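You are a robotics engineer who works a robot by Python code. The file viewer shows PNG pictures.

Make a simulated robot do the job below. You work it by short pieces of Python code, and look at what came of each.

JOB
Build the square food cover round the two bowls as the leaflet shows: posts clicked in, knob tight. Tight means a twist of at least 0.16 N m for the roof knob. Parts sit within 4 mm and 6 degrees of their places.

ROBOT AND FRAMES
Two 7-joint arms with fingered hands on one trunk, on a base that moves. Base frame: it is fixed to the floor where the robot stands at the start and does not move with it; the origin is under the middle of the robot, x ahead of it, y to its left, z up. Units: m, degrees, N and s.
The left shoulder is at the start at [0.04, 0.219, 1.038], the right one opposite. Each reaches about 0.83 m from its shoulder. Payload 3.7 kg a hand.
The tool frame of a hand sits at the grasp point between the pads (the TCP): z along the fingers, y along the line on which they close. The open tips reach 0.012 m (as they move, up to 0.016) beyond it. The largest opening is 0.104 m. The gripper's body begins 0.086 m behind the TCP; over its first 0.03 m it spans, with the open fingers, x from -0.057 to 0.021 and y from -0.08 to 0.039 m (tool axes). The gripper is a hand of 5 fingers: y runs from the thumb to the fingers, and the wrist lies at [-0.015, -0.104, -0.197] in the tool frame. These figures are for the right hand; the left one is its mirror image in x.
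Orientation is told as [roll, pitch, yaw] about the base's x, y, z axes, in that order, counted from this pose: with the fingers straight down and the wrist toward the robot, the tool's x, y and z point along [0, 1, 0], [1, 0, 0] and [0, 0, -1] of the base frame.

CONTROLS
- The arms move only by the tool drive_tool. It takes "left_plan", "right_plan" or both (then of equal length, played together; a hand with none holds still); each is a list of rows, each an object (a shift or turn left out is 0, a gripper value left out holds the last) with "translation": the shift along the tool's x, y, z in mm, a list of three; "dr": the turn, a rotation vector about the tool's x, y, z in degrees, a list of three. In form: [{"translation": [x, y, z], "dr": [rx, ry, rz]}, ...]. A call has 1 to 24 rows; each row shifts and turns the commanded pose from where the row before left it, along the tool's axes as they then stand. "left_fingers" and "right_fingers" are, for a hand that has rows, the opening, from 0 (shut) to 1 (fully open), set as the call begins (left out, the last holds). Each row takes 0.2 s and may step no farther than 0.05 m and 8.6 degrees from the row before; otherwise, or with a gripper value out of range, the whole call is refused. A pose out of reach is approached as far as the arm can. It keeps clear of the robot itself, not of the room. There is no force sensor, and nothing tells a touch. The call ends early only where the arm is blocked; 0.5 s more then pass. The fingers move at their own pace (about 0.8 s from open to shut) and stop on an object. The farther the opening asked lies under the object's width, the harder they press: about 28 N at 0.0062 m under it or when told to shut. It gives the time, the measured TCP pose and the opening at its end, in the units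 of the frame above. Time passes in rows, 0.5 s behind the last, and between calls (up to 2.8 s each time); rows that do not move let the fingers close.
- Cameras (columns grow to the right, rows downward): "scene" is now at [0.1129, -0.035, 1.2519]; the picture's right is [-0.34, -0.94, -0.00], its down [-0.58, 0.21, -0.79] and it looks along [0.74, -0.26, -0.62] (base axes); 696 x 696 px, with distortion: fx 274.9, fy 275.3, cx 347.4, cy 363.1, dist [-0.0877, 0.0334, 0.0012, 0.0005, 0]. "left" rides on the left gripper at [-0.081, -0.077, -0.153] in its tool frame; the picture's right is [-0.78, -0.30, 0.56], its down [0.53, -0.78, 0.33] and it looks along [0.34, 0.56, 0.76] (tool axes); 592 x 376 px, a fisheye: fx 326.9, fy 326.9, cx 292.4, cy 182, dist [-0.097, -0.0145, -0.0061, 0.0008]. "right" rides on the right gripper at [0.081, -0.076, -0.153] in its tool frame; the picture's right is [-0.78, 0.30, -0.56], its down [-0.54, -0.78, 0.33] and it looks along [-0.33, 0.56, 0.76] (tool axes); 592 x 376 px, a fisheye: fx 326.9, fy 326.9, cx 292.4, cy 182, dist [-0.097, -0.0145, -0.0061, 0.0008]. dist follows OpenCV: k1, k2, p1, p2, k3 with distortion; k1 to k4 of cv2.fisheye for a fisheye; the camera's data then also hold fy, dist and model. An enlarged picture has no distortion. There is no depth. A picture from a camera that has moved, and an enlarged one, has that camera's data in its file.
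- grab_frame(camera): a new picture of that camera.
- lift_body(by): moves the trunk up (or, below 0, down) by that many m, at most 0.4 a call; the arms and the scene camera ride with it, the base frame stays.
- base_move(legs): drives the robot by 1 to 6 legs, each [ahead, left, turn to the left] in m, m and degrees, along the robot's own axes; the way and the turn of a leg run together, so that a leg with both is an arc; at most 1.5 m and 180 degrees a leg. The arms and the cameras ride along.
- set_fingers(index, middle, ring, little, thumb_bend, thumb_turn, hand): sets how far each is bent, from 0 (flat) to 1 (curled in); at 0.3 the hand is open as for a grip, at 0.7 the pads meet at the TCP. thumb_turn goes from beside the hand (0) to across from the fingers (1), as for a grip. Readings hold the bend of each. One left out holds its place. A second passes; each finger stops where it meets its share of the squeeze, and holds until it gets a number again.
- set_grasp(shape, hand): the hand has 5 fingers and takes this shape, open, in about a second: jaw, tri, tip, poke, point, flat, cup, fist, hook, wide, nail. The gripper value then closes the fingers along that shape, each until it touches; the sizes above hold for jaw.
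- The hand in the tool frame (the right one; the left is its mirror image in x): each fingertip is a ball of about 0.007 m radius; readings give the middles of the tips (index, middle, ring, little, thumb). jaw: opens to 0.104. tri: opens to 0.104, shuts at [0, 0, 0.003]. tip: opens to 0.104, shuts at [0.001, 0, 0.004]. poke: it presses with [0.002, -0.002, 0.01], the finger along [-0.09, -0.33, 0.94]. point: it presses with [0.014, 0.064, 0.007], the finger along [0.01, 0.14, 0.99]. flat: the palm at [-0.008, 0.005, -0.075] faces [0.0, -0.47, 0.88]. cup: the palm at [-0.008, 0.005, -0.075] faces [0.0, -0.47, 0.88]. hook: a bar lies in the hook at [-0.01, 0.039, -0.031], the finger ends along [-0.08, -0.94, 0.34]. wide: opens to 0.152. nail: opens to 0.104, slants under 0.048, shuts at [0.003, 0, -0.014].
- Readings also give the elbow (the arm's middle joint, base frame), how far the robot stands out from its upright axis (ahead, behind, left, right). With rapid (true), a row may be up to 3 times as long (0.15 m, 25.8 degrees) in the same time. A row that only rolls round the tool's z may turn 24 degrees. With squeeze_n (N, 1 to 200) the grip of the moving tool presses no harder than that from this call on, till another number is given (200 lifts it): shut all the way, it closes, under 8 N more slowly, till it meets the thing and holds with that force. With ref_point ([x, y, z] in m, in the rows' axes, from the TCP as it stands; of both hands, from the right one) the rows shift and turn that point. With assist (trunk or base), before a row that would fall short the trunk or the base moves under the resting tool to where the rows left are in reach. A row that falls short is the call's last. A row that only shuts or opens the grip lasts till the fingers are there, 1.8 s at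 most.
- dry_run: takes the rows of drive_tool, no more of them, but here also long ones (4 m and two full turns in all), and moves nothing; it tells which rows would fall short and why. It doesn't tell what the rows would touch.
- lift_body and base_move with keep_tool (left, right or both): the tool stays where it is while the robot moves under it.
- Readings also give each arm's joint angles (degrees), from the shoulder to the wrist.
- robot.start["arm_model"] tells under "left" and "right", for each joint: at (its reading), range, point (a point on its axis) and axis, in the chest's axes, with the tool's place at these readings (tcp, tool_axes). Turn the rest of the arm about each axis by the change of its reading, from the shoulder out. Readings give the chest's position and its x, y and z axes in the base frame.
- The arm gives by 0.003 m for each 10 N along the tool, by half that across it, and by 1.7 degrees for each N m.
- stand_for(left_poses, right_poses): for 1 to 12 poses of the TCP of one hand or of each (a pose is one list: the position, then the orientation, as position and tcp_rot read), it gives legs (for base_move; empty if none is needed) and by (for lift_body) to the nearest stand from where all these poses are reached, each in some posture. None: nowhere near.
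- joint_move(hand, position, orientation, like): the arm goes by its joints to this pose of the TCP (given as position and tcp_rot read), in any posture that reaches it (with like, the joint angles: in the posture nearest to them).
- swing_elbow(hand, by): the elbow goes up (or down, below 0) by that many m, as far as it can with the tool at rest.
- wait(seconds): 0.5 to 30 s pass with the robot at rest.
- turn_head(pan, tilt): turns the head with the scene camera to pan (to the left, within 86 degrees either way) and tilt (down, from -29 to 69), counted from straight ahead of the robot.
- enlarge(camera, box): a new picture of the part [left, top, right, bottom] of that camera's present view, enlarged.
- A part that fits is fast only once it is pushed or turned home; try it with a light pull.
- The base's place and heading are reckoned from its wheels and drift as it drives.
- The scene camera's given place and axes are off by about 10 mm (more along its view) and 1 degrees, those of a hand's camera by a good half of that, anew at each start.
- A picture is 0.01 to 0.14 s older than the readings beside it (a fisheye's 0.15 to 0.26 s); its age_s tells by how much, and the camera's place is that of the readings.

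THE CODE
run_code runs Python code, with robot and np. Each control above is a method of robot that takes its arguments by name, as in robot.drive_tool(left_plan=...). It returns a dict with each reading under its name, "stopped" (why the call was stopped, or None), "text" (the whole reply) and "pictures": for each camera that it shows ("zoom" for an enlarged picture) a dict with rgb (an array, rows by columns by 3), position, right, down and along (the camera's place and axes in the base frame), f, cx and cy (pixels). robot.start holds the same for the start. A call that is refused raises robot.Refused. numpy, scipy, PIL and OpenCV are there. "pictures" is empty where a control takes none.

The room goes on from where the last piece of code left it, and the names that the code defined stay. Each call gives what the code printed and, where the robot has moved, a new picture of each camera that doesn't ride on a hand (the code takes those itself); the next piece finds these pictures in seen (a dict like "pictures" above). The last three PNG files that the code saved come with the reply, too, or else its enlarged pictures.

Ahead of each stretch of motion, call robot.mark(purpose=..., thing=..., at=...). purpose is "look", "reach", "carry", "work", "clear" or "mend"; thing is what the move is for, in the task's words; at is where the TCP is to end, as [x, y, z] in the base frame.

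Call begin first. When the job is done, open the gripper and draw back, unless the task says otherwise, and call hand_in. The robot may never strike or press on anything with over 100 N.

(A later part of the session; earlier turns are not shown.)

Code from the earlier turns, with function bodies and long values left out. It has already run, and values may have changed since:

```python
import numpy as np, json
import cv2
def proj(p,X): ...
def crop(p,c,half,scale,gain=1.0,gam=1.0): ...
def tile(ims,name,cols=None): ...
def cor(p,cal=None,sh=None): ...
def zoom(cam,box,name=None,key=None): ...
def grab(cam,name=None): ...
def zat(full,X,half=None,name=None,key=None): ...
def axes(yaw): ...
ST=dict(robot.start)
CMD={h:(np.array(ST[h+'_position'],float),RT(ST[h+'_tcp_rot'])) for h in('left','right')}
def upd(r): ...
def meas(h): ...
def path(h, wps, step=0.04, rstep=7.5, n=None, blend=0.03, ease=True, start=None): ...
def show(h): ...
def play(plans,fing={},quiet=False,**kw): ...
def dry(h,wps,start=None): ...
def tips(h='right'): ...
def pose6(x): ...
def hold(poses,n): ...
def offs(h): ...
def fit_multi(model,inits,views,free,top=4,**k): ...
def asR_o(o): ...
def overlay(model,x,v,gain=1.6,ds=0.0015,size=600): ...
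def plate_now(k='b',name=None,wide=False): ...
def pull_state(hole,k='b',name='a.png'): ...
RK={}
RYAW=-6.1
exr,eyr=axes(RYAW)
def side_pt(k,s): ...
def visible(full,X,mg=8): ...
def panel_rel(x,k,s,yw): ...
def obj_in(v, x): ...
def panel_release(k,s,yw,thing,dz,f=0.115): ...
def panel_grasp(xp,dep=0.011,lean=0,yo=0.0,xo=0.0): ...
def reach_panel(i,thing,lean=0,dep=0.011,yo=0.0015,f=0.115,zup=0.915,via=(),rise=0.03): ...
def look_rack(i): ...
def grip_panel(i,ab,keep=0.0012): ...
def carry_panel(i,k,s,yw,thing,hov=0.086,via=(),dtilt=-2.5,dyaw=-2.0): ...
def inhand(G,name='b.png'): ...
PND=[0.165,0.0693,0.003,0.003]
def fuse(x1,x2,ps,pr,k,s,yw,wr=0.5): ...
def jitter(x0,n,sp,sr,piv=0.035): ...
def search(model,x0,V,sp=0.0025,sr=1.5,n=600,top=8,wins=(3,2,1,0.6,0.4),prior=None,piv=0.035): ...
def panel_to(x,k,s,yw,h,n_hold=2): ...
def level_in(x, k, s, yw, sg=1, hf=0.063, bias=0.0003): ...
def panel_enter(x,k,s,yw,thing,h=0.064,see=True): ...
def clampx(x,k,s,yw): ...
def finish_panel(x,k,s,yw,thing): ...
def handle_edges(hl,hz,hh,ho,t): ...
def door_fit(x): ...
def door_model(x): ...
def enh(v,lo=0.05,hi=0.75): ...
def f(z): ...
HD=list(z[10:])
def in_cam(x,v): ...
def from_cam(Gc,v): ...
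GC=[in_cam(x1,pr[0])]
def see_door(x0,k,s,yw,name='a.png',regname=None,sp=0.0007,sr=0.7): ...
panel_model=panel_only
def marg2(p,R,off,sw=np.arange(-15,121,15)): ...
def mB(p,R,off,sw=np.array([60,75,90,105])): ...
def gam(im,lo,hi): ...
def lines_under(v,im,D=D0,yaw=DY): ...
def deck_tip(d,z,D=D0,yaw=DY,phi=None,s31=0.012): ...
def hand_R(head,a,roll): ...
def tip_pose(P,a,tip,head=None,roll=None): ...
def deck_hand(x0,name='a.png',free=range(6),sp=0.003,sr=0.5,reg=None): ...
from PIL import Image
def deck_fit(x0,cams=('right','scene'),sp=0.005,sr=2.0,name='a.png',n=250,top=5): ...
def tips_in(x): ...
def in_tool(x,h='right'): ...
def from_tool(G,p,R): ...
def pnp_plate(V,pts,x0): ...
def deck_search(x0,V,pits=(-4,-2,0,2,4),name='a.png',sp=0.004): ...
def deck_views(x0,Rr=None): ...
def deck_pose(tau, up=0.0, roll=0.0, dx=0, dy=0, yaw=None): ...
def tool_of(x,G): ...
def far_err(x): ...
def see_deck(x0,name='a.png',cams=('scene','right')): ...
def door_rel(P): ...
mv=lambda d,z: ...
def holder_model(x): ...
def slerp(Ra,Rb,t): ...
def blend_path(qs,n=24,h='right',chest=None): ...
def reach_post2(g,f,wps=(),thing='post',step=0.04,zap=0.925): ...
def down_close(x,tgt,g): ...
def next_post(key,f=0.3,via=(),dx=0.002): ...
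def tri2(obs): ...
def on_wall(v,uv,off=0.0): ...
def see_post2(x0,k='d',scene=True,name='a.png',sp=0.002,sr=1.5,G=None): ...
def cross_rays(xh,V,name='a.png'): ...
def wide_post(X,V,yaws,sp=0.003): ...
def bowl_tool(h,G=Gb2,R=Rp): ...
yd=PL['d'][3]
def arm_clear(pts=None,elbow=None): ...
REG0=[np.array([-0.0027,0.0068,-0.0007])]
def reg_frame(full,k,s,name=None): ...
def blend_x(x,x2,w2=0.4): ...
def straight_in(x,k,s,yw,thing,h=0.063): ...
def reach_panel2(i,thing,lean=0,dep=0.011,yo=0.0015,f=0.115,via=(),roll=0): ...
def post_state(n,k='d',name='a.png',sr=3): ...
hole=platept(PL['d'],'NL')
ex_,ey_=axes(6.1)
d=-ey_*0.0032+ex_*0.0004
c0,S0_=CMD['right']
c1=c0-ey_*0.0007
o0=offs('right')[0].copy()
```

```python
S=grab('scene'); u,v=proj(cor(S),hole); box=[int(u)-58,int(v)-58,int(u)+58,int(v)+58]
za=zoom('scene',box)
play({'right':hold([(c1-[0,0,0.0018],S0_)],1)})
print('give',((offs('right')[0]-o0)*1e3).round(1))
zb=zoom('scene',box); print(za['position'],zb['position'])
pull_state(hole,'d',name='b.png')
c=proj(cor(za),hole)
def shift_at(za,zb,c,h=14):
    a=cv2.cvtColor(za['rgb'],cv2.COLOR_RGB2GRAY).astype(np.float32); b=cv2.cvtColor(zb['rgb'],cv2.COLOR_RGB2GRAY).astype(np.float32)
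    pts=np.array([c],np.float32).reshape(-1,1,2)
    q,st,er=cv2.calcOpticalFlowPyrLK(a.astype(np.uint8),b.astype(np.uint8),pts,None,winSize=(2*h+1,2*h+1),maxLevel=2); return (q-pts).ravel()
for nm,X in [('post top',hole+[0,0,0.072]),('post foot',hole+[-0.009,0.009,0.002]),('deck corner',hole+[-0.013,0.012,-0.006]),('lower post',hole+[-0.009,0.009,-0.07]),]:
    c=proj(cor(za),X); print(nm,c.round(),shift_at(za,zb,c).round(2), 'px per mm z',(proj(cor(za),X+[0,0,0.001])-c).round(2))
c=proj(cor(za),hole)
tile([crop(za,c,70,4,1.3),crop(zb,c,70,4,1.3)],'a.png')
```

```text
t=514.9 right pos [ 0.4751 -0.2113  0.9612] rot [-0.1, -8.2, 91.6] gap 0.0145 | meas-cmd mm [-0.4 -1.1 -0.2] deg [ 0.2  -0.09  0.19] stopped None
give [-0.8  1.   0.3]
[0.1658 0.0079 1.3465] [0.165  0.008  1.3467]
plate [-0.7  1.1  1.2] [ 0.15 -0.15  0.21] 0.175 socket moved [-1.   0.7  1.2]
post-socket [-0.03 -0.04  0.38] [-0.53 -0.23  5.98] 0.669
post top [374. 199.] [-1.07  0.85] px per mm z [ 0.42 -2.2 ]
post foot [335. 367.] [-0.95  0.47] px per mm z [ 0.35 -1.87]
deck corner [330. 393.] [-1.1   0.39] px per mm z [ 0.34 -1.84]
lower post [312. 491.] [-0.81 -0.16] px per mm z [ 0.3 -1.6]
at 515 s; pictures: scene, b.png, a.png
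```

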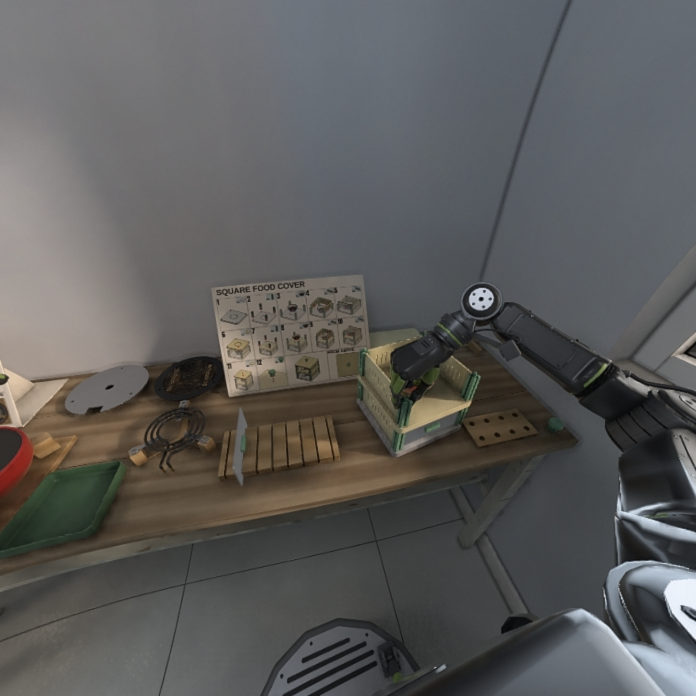

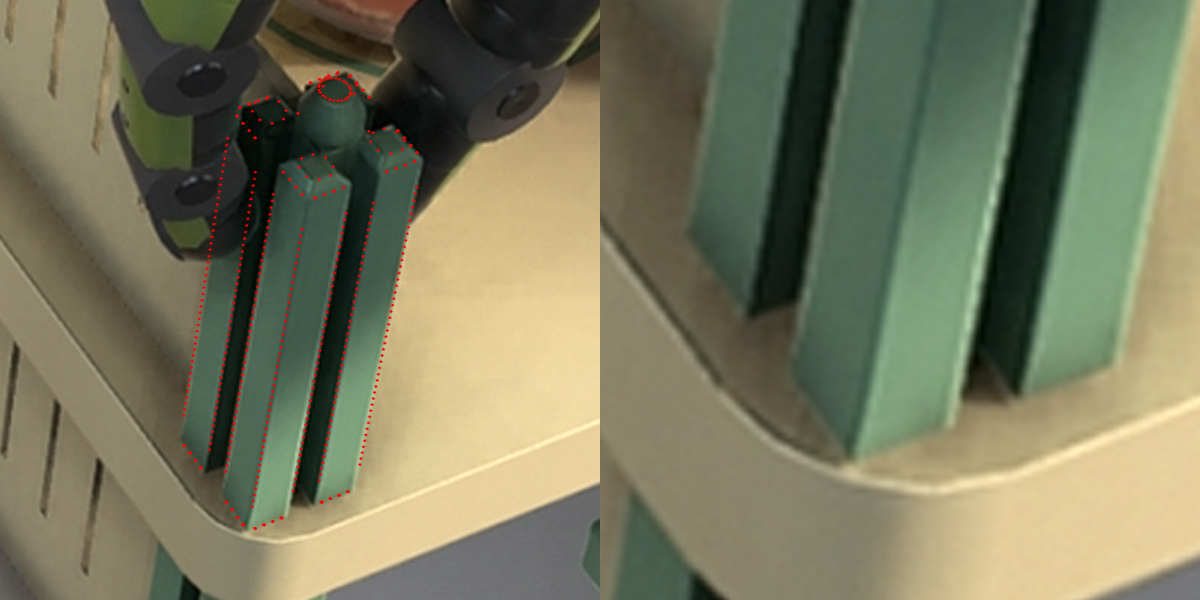

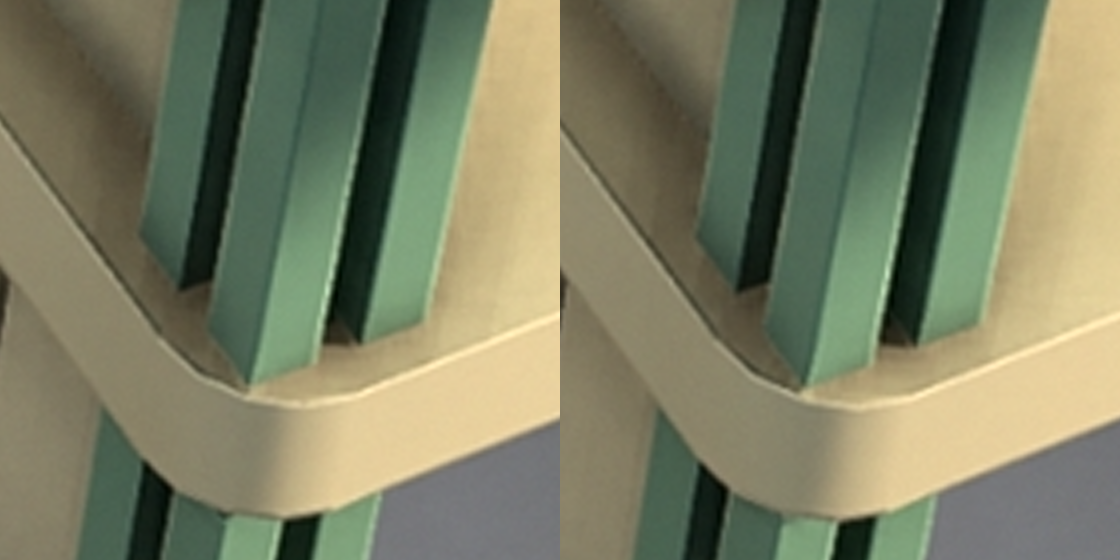

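```python
play({'right':hold([(c1+[0,0,0.002],S0_),(c1+[0,0,0.005],S0_)],1)})
print('give',((offs('right')[0]-o0)*1e3).round(1)); print(ST['right_fingertips'][0],ST['right_fingertips'][4])
za=zoom('scene',box)
for nm,X in [('post top',hole+[0,0,0.072]),('post foot',hole+[-0.009,0.009,0.002]),('deck corner',hole+[-0.013,0.012,-0.006]),('lower post',hole+[-0.009,0.009,-0.07]),]:
    c=proj(cor(zb),X); print(nm,c.round(),shift_at(zb,za,c).round(2), 'px per mm z',(proj(cor(za),X+[0,0,0.001])-proj(cor(za),X)).round(2))
c=proj(cor(za),hole)
tile([crop(zb,c,70,4,1.3),crop(za,c,70,4,1.3)],'a.png')
```

```text
t=515.8 right pos [ 0.4755 -0.213   0.9656] rot [0.0, -8.2, 91.7] gap 0.0145 | meas-cmd mm [ 0.  -2.8 -2.6] deg [0.2  0.01 0.3 ] stopped None
give [-0.4 -0.7 -2.1]
[0.0, 0.014, 0.0044] [0.0006, -0.0131, 0.0029]
post top [373. 199.] [  2.87 -10.04] px per mm z [ 0.42 -2.2 ]
post foot [335. 366.] [ 1.92 -7.15] px per mm z [ 0.35 -1.87]
deck corner [329. 392.] [ 2.31 -6.13] px per mm z [ 0.34 -1.84]
lower post [312. 491.] [1.   0.57] px per mm z [ 0.3 -1.6]
at 516 s; pictures: scene, a.png
```

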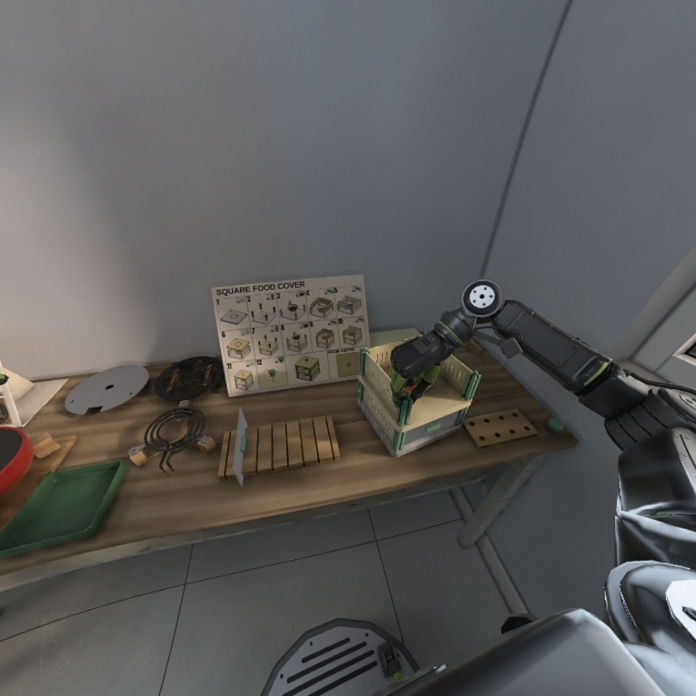

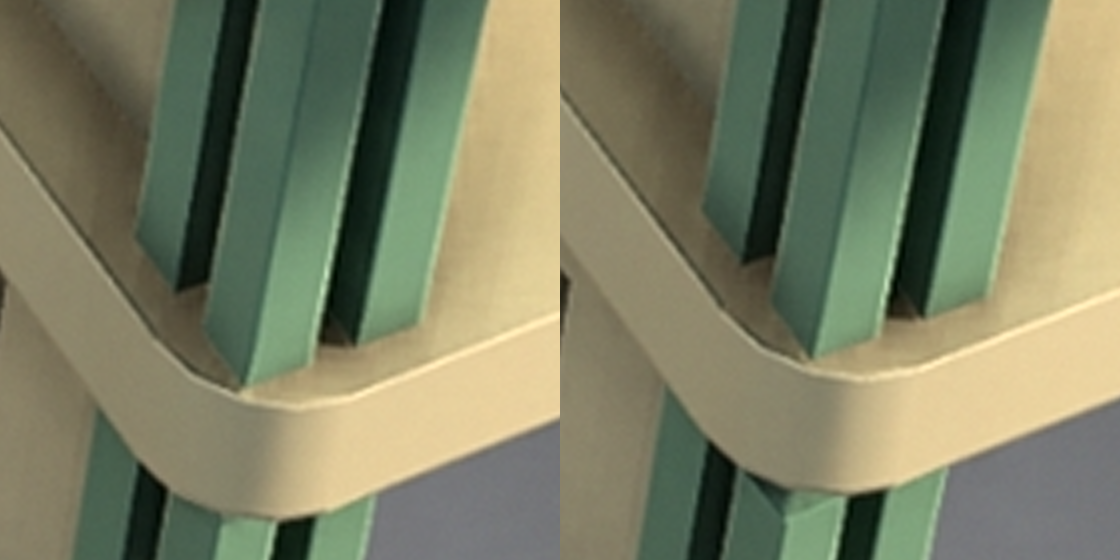

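```python
cN=c1+[0.0002,-0.0003,-0.0022]
play({'right':[(c1+[0,0,0.0015],S0_),(cN,S0_)]},quiet=True)
robot.mark(purpose='clear',thing='post',at=[float(v) for v in cN+[0,0,0.05]])
play({'right':[(cN,S0_)]},{'right':0.0},squeeze_n=2,quiet=True)
play({'right':[(cN,S0_)]*2},{'right':0.32}); print(ST['right_fingertips'][0],ST['right_fingertips'][4])
y,S=post_state('NL')
zc_=zoom('scene',box)
for nm,X in [('post top',hole+[0,0,0.072]),('post foot',hole+[-0.009,0.009,0.002]),('deck corner',hole+[-0.013,0.012,-0.006]),('lower post',hole+[-0.009,0.009,-0.07]),]:
    c=proj(cor(zb),X); print(nm,c.round(),shift_at(zb,zc_,c).round(2))
print(RK[1],RYAW,GC,REG0,HD,PND)
```

```text
t=518.9 right pos [ 0.4766 -0.2122  0.9599] rot [-0.1, -8.2, 91.6] gap 0.0348 | meas-cmd mm [ 0.9 -1.7 -1.1] deg [ 0.2  -0.09  0.19] stopped None
[0.0013, 0.0234, 0.0044] [-0.0003, -0.0248, 0.0029]
NL [ 0.28  0.36 -0.06] [-0.32  0.04  4.86] 0.178 0.718
post top [373. 199.] [10.97 14.96]
post foot [335. 366.] [-1.21 -0.53]
deck corner [329. 392.] [0.47 0.57]
lower post [312. 491.] [ 0.79 -0.11]
[ 0.5785  0.1206  0.803   0.      0.     -6.1     0.1655  0.0696  0.003   0.003 ] -6.1 [(array([-0.0341,  0.0517,  0.2221]), array([[ 0.7924,  0.2607,  0.5515],
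       [ 0.5255, -0.7507, -0.4002],
       [ 0.3097,  0.607 , -0.7319]]))] [array([-0.005 ,  0.0052, -0.0011])] [np.float64(0.037845697223977307), np.float64(0.03406193874052736), np.float64(0.011969191663844019), np.float64(0.007717093568925491)] [0.165, 0.0693, 0.003, 0.003]
at 519 s; pictures: scene, a.png
```

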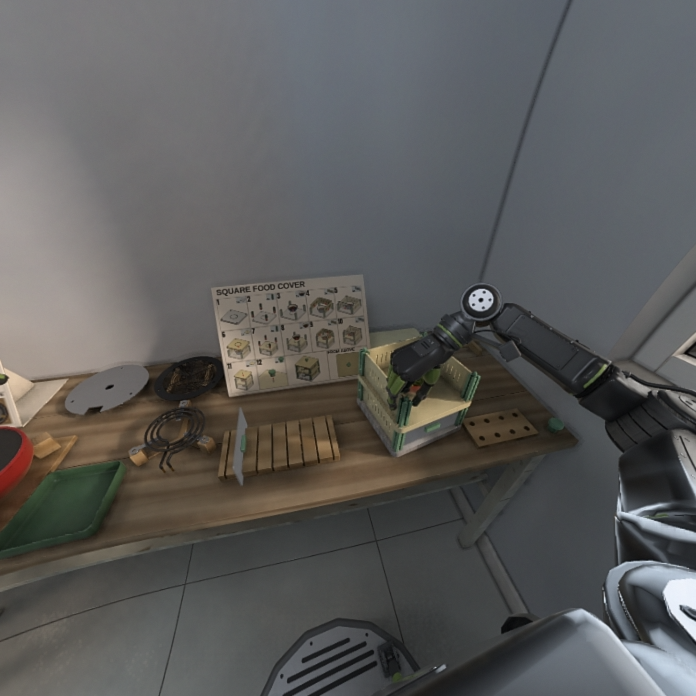

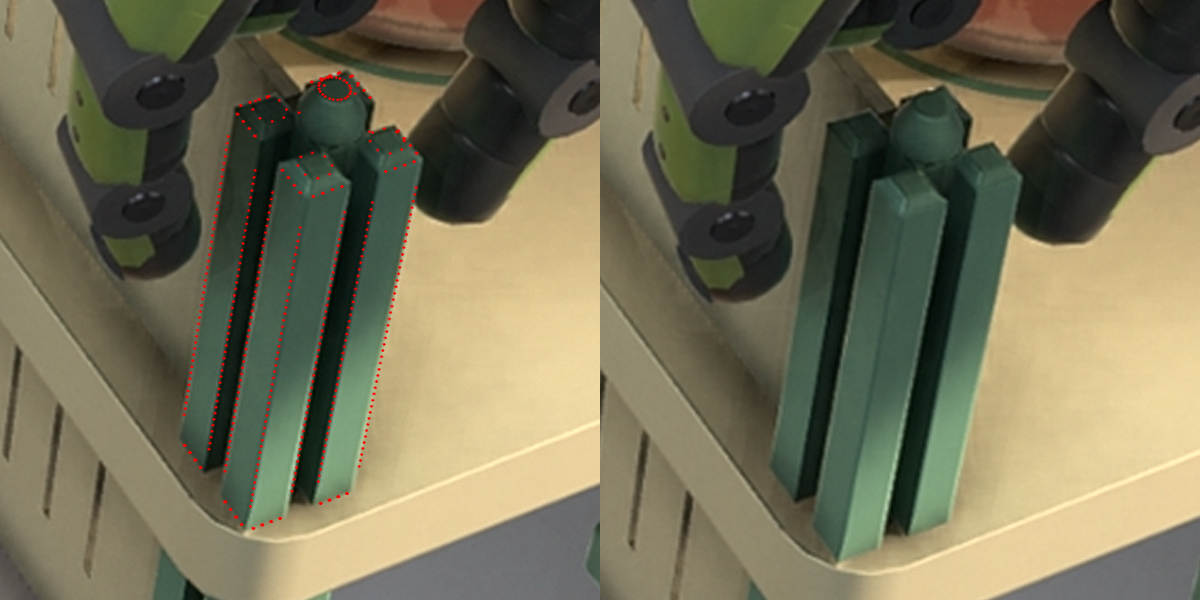

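```python
c0,S0_=CMD['right']
play({'right':path('right',[(c0+[0,0,0.065],S0_)],step=0.02)})
y,S=post_state('NL',name=None); y,S=post_state('FL',name=None)
xb=plate_now('d')
w=panel_grasp(RK[1],0.011,0,0.0015); print(w[0])
dry('right',[(np.r_[w[0][:2]+[0,-0.07],1.0],w[1]),(np.r_[w[0][:2],0.93],w[1]),w])
S=grab('scene'); ps=zat(S,RK[1][:3]+[0,0,0.035],70)
xr_,info=fit_multi(panel_model,[RK[1]+np.r_[0,dy,0,a,0,0,0,0,0,0] for dy in (-.002,0,.002) for a in (-2,0,2)],[ps],[0,1,3,5],wins=(1.5,1,0.6,0.4),top=3); print(xr_,info)
tile([overlay(panel_model,xr_,ps,1.3)],'a.png')
```

```text
t=520.4 right pos [ 0.4787 -0.2127  1.0252] rot [-0.2, -8.2, 91.6] gap 0.0348 | meas-cmd mm [ 3.  -2.2 -0.8] deg [ 0.21 -0.19  0.17] stopped None
NL [ 0.28  0.34 -0.05] [-0.33  0.08  5.49] 0.183 0.713
FL [0.21 0.56 0.65] [-0.39 -0.44  5.42] 0.184 0.631
plate moved [0.3 0.6] -0.04 0.123 0.374
[0.5783 0.1191 0.8651]
every row is in reach
right fingertips at the last pose, as now bent (base frame): [[0.58, 0.141, 0.86], [0.587, 0.112, 0.911], [0.602, 0.107, 0.919], [0.613, 0.104, 0.926], [0.576, 0.092, 0.861]]
[ 0.5781  0.1209  0.803   0.0152  0.     -6.0971  0.1655  0.0696  0.003   0.003 ] {'med': 0.106, 'n': [421], 'sd': array([0.0001, 0.    , 0.048 , 0.0135]), 'score': 0.706}
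at 520 s; pictures: scene, a.png
```

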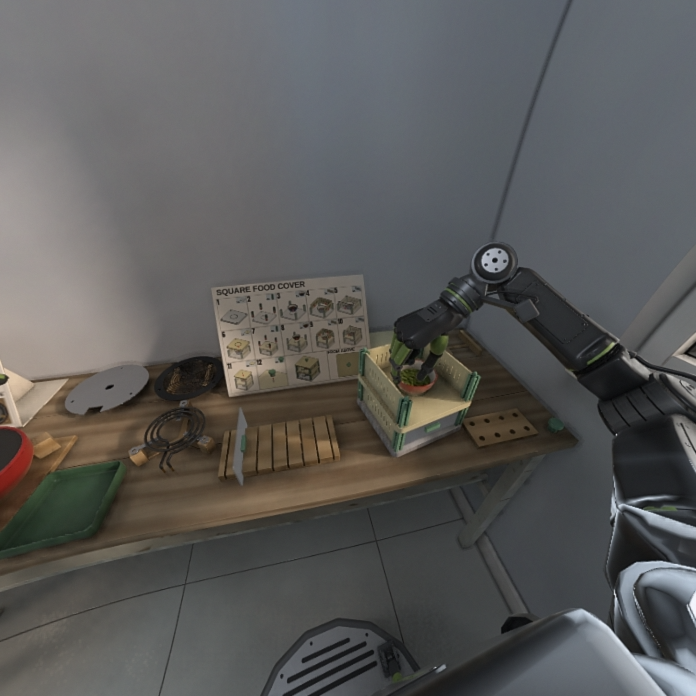

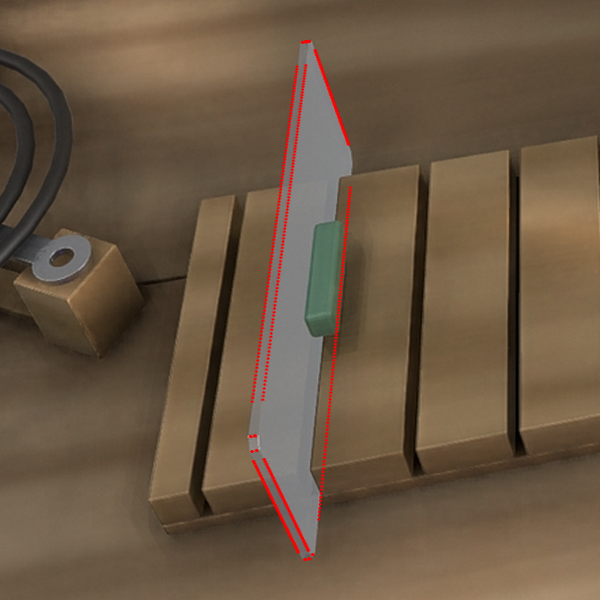

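```python
w=panel_grasp(RK[1],0.011,0,0.0015)
robot.mark(purpose='reach',thing='upper door',at=[float(v) for v in w[0]])
upd(robot.set_grasp(shape='tri',hand='right')); print(tips().round(3))
ab=reach_panel2(1,'upper door'); print(ab)
```

```text
[[ 0.47  -0.155  1.03 ]
 [ 0.486 -0.158  1.029]
 [ 0.504 -0.227  1.079]
 [ 0.515 -0.229  1.084]
 [ 0.48  -0.272  1.014]]
t=525.0 right pos [0.5764 0.1183 0.8909] rot [-0.2, 0.0, 84.1] gap 0.0118 | meas-cmd mm [ 1.1 -3.3 -0.2] deg [-0.02 -0.2   0.2 ] stopped None
[0.3962, -0.217, 1.0455] {'NL': 0.092, 'NR': 0.204, 'FL': 0.202, 'FR': 0.312}
hand-scene [-7.   8.  -0.3] -5.86 0.135 0.312
panel to the finger side by: hand cam 6.6 readings 4.1 tips [0.0084, 0.0135, 0.0039] [-0.0088, 0.0132, 0.0045] [-0.0008, -0.0144, 0.003]
(np.float64(6.592098322499331), np.float64(4.070208227385001))
at 525 s; pictures: scene, a.png
```

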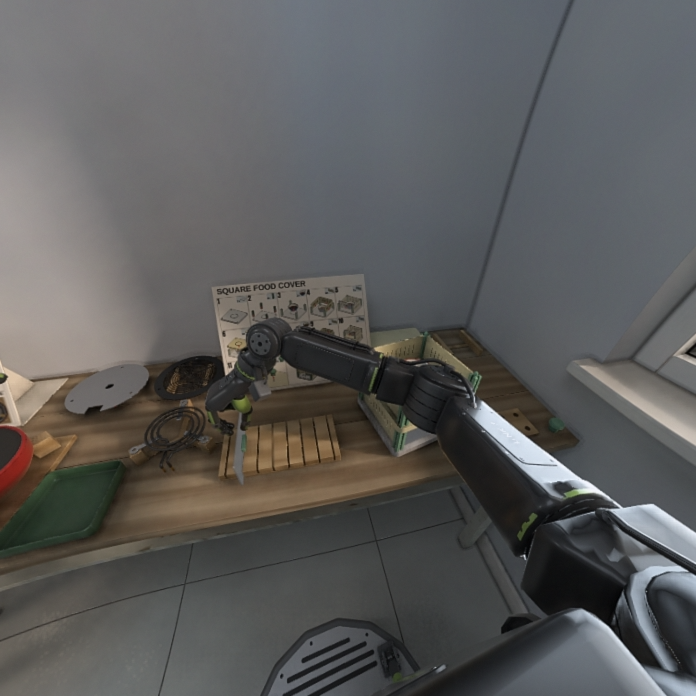

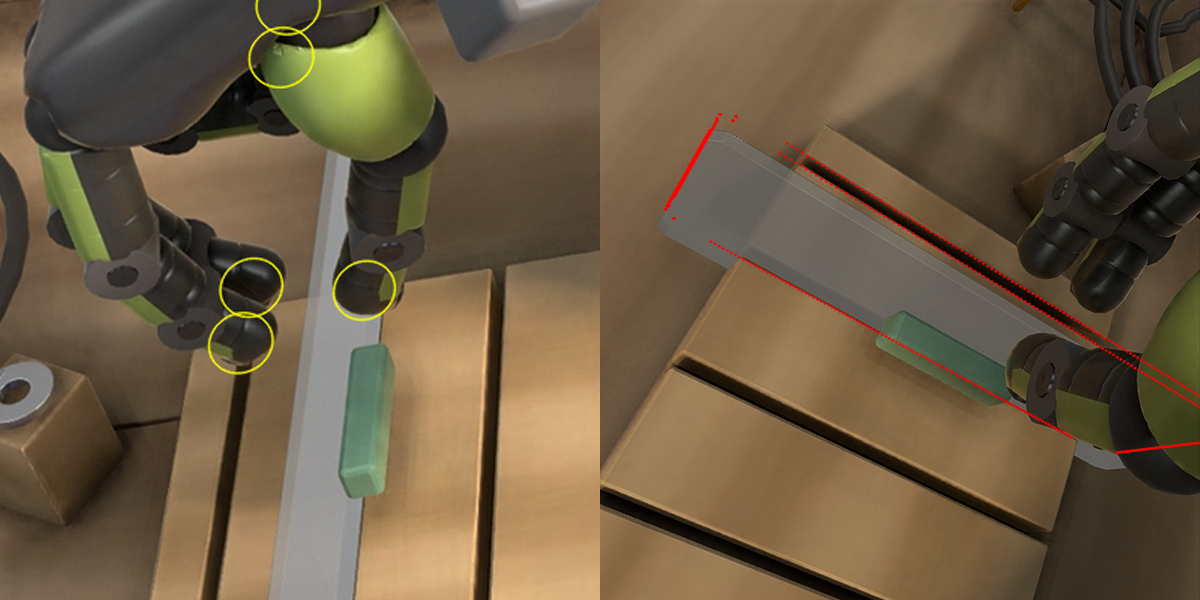

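```python
Rr=grab('right'); top=RK[1][:3]+[0,0,0.06]; V=[zat(Rr,top-exr*0.03,110),zat(Rr,top-exr*0.075-[0,0,0.02],60)]
inits=[RK[1]+np.r_[dx,dy,dz,np.zeros(7)] for dx in np.arange(-.007,.0021,.001) for dy in np.arange(0,.0071,.001) for dz in (-.002,-.001,0,.001)]
x1,info=fit_multi(door_model,inits,V,[0,1,2,5],wins=(1,0.7,0.5,0.35),thr=0.6,top=6,prior=lambda z:[(z[2]-RK[1][2]+0.001)/0.001]); print('hand-scene',((x1[:3]-RK[1][:3])*1e3).round(1),round(x1[5],2),info['med'],info['score'])
p,R=meas('right'); print((x1[:3]-p)@eyr*1e3-3.2)
tile([overlay(door_model,x1,v,1.4) for v in V],'a.png')
```

```text
hand-scene [-7.   2.8 -1. ] -6.22 0.143 0.295
1.392819738788214
at 525 s; pictures: a.png
```

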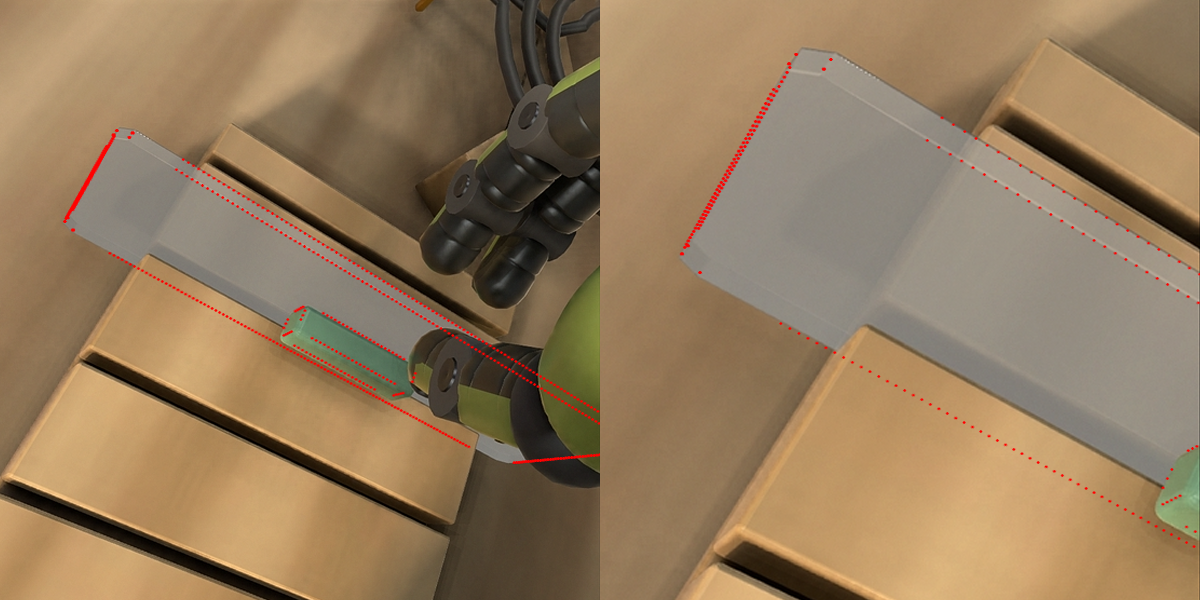

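```python
ok=grip_panel(1,(2.8,2.8),0.0012); print(ok); show('right')
Rr=grab('right'); xq=np.r_[from_cam(GC[0],Rr),PND]; print('GC pred',xq[:6],'last fit',x1[:6])
V=[zat(Rr,top-exr*0.03-[0,0,0.02],130),zat(Rr,top-exr*0.075-[0,0,0.02],60)]
x2,info=fit_multi(door_model,jitter(np.r_[x1[:6],PND],250,0.001,0.8,0.01),V,range(6),wins=(1,0.7,0.5,0.35),thr=0.6,top=5); print(x2[:6],info['med'],info['score'])
tile([overlay(door_model,x2,v,1.4) for v in V],'a.png')
```

```text
give [-1.1 -0.2 -2.1]
t=527.1 right pos [0.5761 0.122  0.8651] rot [-0.2, 0.0, 84.1] gap 0.0001 | meas-cmd mm [ 0.5 -2.4 -0. ] deg [-0.02 -0.2   0.2 ] stopped None
[0.0096, 0.0068, 0.0033] [-0.0074, 0.0069, 0.004] [-0.0005, -0.0087, 0.0038]
True
t=527.1 right pos [0.5761 0.122  0.8651] rot [-0.2, 0.0, 84.1] gap 0.0001 | meas-cmd mm [ 0.5 -2.4 -0. ] deg [-0.02 -0.2   0.2 ] stopped None
GC pred [ 0.5764  0.121   0.8033 -3.3276 -2.263  -6.5176] last fit [ 0.5714  0.1234  0.802   0.      0.     -6.2215]
[ 0.5727  0.1246  0.8012 -1.2278 -0.3167 -6.1427] 0.107 0.25
at 527 s; pictures: scene, a.png
```

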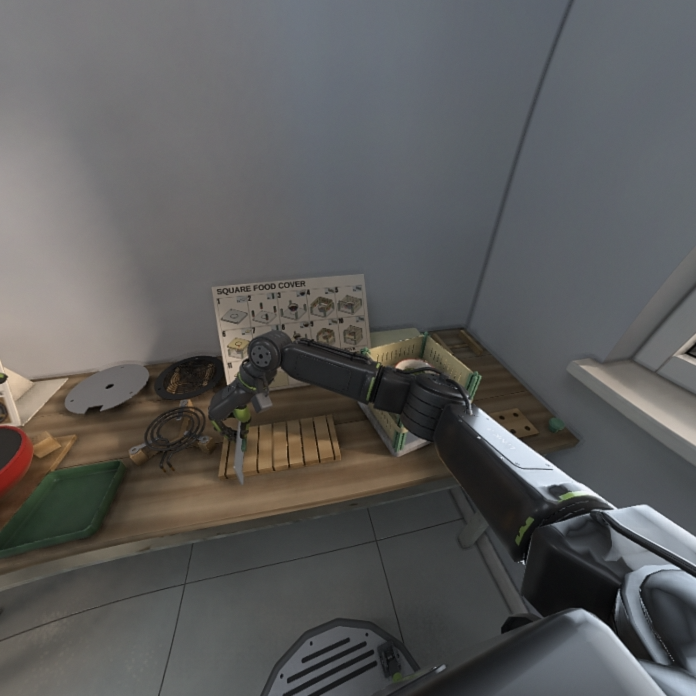

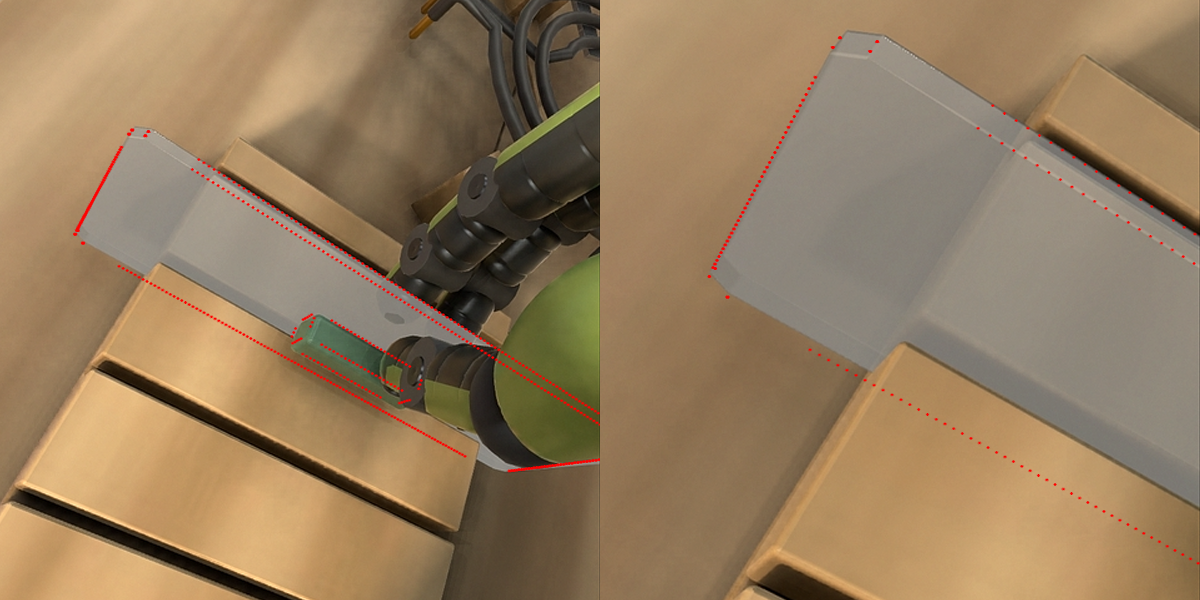

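```python
k_,s_,yw_='d','front',yd-90
G=carry_panel(1,k_,s_,yw_,'upper door',dtilt=-3.5,dyaw=-0.5)
print(ST['right_fingertips'][0],ST['right_fingertips'][1],ST['right_fingertips'][4])
if G is not None:
    S=grab('scene'); Rr=grab('right'); c=side_pt(k_,s_)
    tile([zat(S,c+[0,0,0.1],70)['rgb'],zat(Rr,c+[0,0,0.115],150)['rgb']],'a.png')
```

```text
every row is in reach
right fingertips at the last pose, as now bent (base frame): [[0.485, -0.289, 0.962], [0.488, -0.306, 0.962], [0.473, -0.325, 1.02], [0.472, -0.336, 1.027], [0.471, -0.3, 0.961]]
t=532.4 right pos [ 0.4809 -0.3011  1.05  ] rot [-0.2, -3.7, 6.6] gap 0.0001 | meas-cmd mm [ 1.1 -5.1 -2.8] deg [ 0.07 -0.19 -0.09] stopped None
[77.9, 83.0, -53.8, 122.0, 79.8, -76.7, 32.5] [0.147, -0.4905, 1.1337]
[0.0086, 0.0071, 0.0044] [-0.0086, 0.0061, 0.0039] [0.0002, -0.007, 0.0024]
at 532 s; pictures: scene, a.png
```

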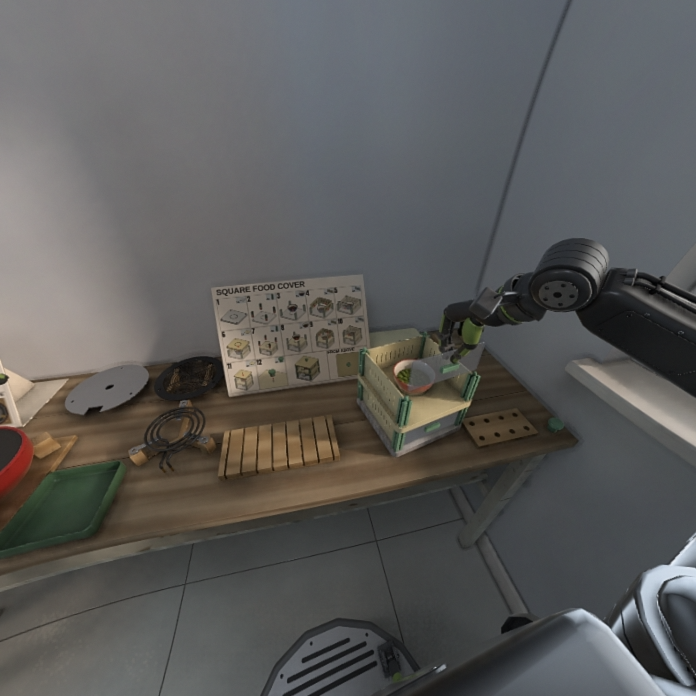

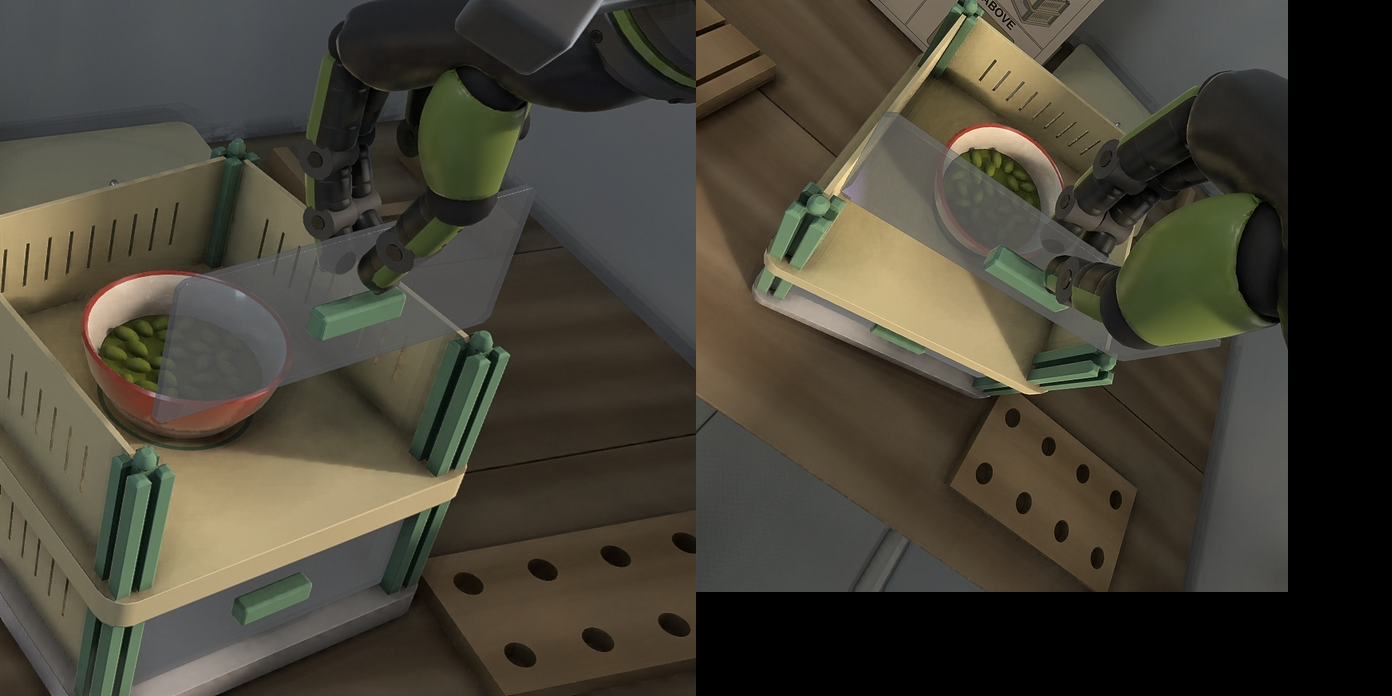

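```python
REG0[0]=np.array([0,0.002,-0.001])
S=grab('scene'); Rr=grab('right'); Vs=reg_frame(S,k_,s_); Vr=reg_frame(Rr,k_,s_,'b.png')
xa=np.r_[from_cam(GC[0],Rr),PND]; print(xa[:6]); panel_rel(xa,k_,s_,yw_)
Ro,t=pose6(xa); mid=t+[0,0,0.03]; ends=[t+Ro@[e*0.075,0,0.025] for e in(-1,1)]
ps=[zat(S,mid)]; pr=[zat(Rr,mid,140)]+[zat(Rr,X,55) for X in ends if visible(Rr,X)]
Image.fromarray(np.hstack([cv2.resize(gam(v['rgb']) if False else np.clip(v['rgb']*1.6,0,255).astype(np.uint8),(696,696)) for v in ps+pr[:1]])).save('a.png')
tile([overlay(door_model,xa,v,1.5,size=500) for v in ps+pr],'c.png',2); print([v['rgb'].shape for v in ps+pr])
```

```text
reg scene seen-ref mm [-0.2  0.9  0.5] deg [ 0.06  0.   -0.04] 0.17 0.363 [1047, 723, 726, 659]
reg right seen-ref mm [ 1.1  3.  -0.4] deg [ 0.09 -0.05  0.06] 0.101 0.137 [397, 352, 226, 0]
[  0.4835  -0.3022   0.9909   0.3443  -2.3336 -84.1245]
ends (along, across, height) mm [ 3.65  0.92 82.96] [ 3.51  0.58 89.67] tilt,pitch,yaw [ 0.34 -2.33 -0.12]
[(696, 696, 3), (592, 592, 3), (592, 592, 3), (592, 592, 3)]
at 532 s; pictures: b.png, a.png, c.png
```

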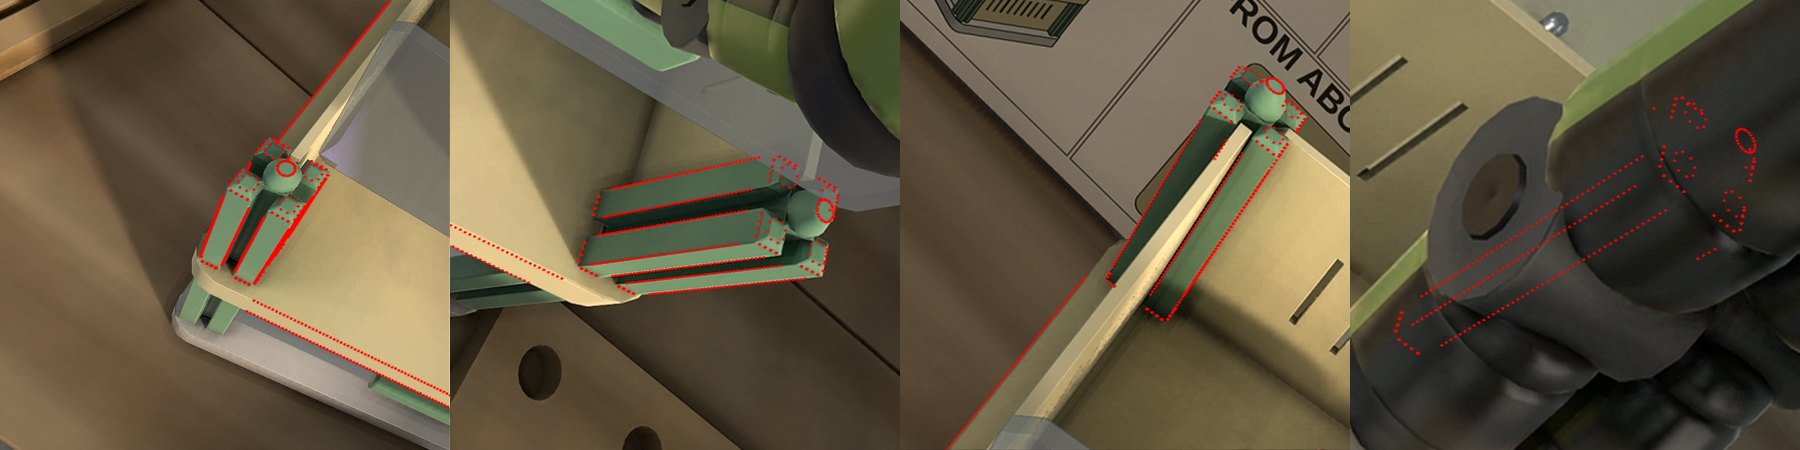

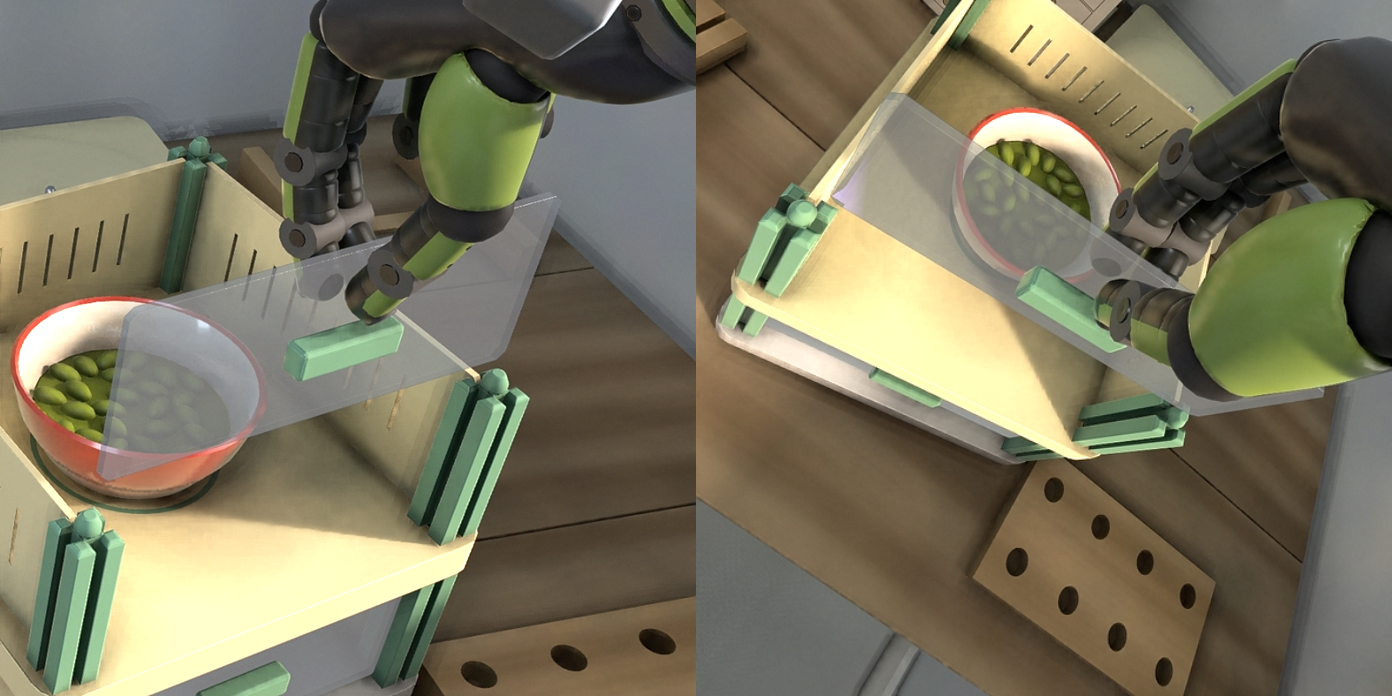

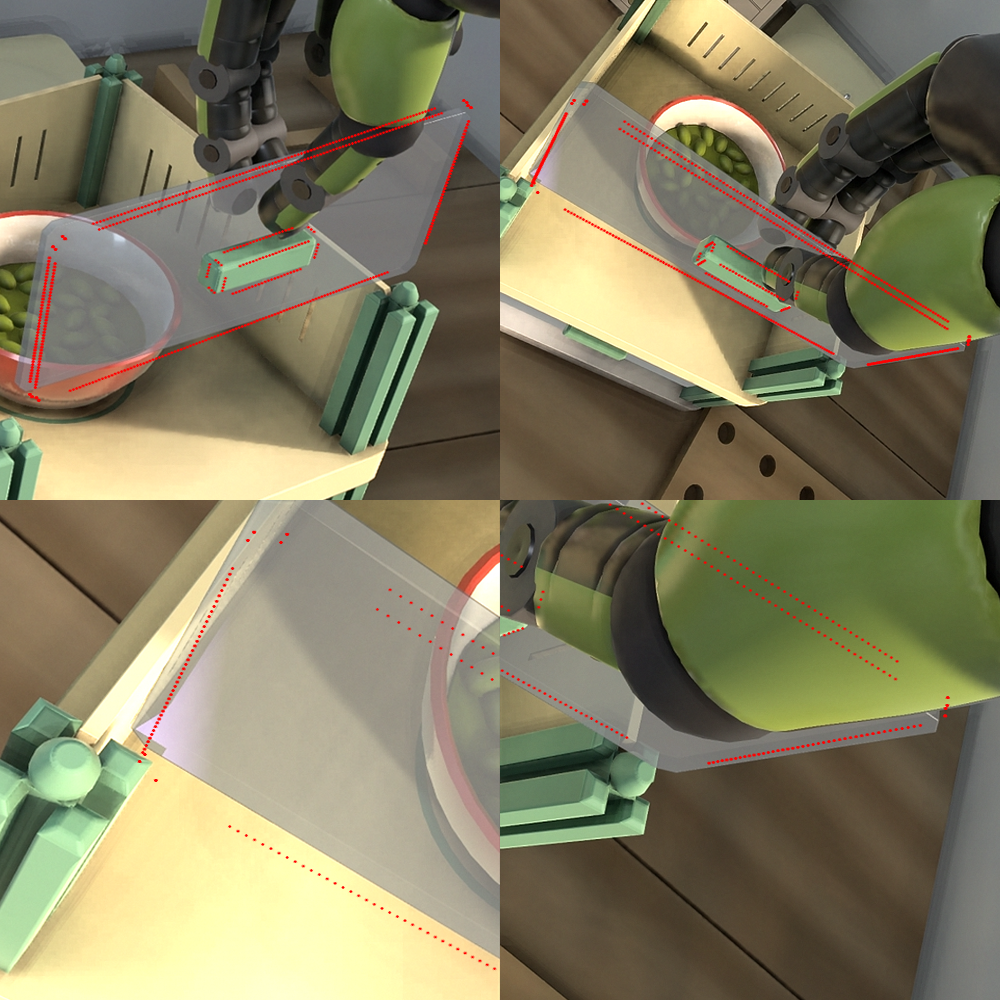

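```python
c=side_pt(k_,s_); x0=np.r_[c+asR_o([0,0,yw_])@[0.001,0.001,0.086],0,0,yw_,PND]
x1,i1=fit_multi(door_model,jitter(x0,500,0.0015,1.0,0.058),pr,range(6),wins=(1.5,1,0.7,0.5,0.35),thr=0.6,top=8); print(i1['med'],i1['score']); panel_rel(x1,k_,s_,yw_)
x2,i2=fit_multi(door_model,jitter(x1,300,0.001,0.5),ps,range(6),wins=(1,0.7,0.5,0.35),thr=0.6,top=5); print(i2['med'],i2['score']); panel_rel(x2,k_,s_,yw_)
tile([overlay(door_model,x2,ps[0],1.5,size=600)]+[overlay(door_model,x1,v,1.4,size=600) for v in pr],'c.png',2)
```

```text
0.239 0.265
ends (along, across, height) mm [ 0.18 -1.18 87.37] [ 0.14  2.4  87.81] tilt,pitch,yaw [-0.35 -0.15  1.24]
0.149 0.341
ends (along, across, height) mm [-0.28  1.29 87.22] [-0.29  1.87 85.68] tilt,pitch,yaw [-0.74  0.54  0.2 ]
at 532 s; pictures: c.png
```

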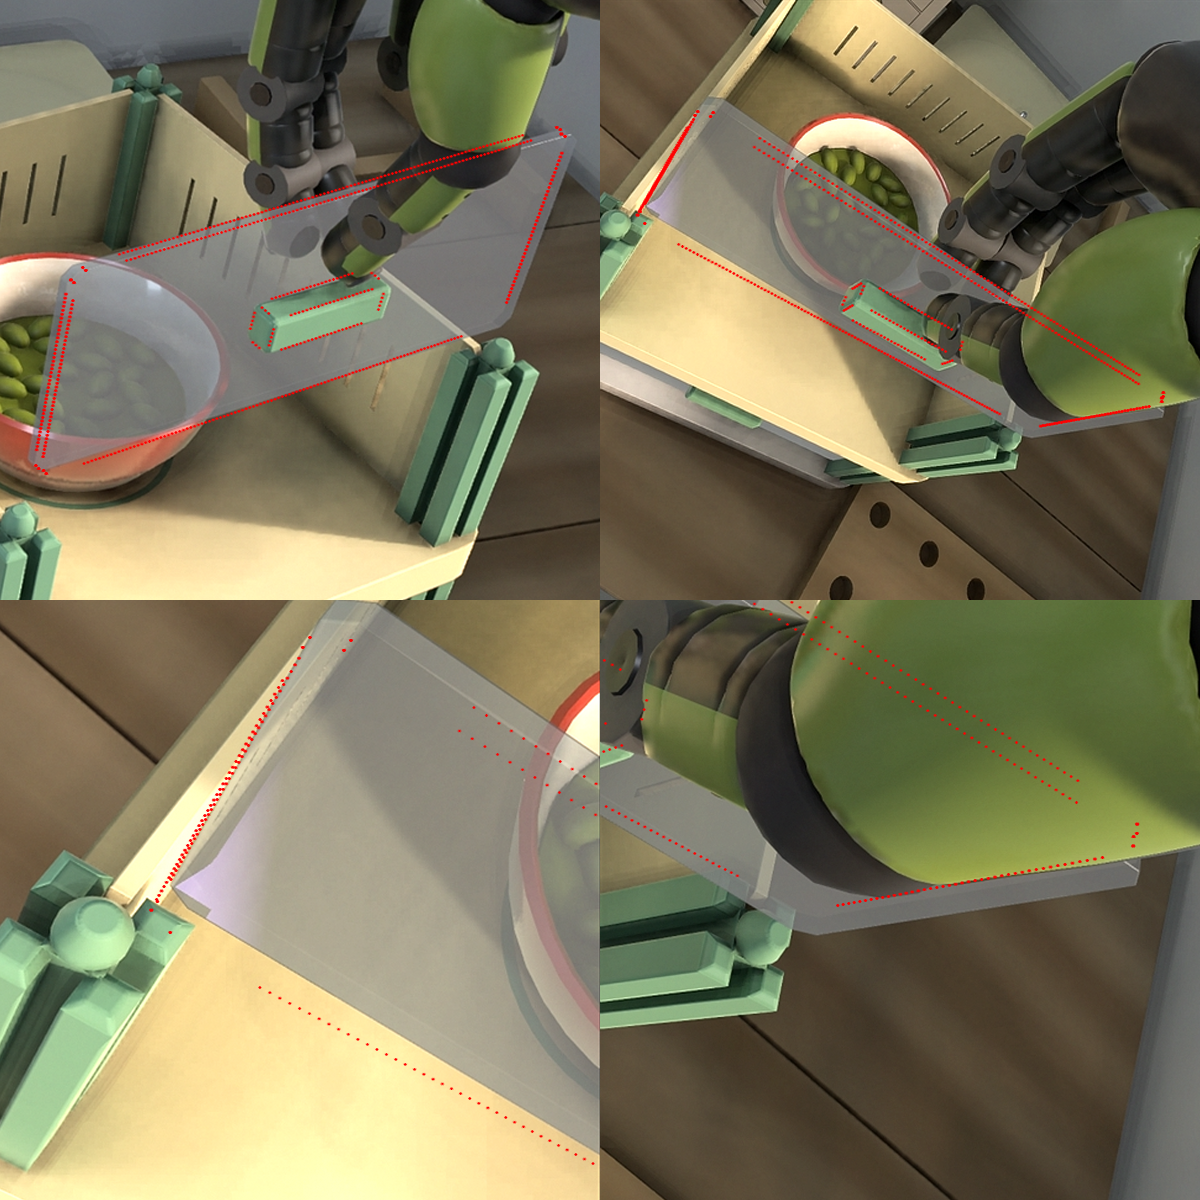

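```python
def corner_crops(x,views,half=30,sc=6,gain=1.7,name='a.png'):
    Ro,t=pose6(x); ims=[]; info=[]
    for v in views:
        for e in(-1,1):
            for z in(0.002,0.0673):
                X=t+Ro@[e*0.081,0,z]; c=proj(cor(v),X).round()
                im=crop(v,c,half,sc,gain); ims.append(im); info.append((c-half))
    tile(ims,name,4); return info
ps2=[zat(S,mid,66)]
# dedicated zooms of each corner in the hand camera
Ro,t=pose6(x0); CZ=[]; 
for full,hf in((S,58),(Rr,49)):
    for e in(-1,1):
        for z in(0.002,0.0673):
            X=t+Ro@[e*0.081,0,z]; v=zat(full,X,hf); c=proj(cor(v),X).round(); h_=30 if full is S else 60; sc=450/(2*h_)
            CZ.append((v,c-h_,sc,crop(v,c,h_,sc,1.8 if full is S else 1.5)))
tile([z[3] for z in CZ],'a.png',4)
```

```text
at 532 s; pictures: a.png
```

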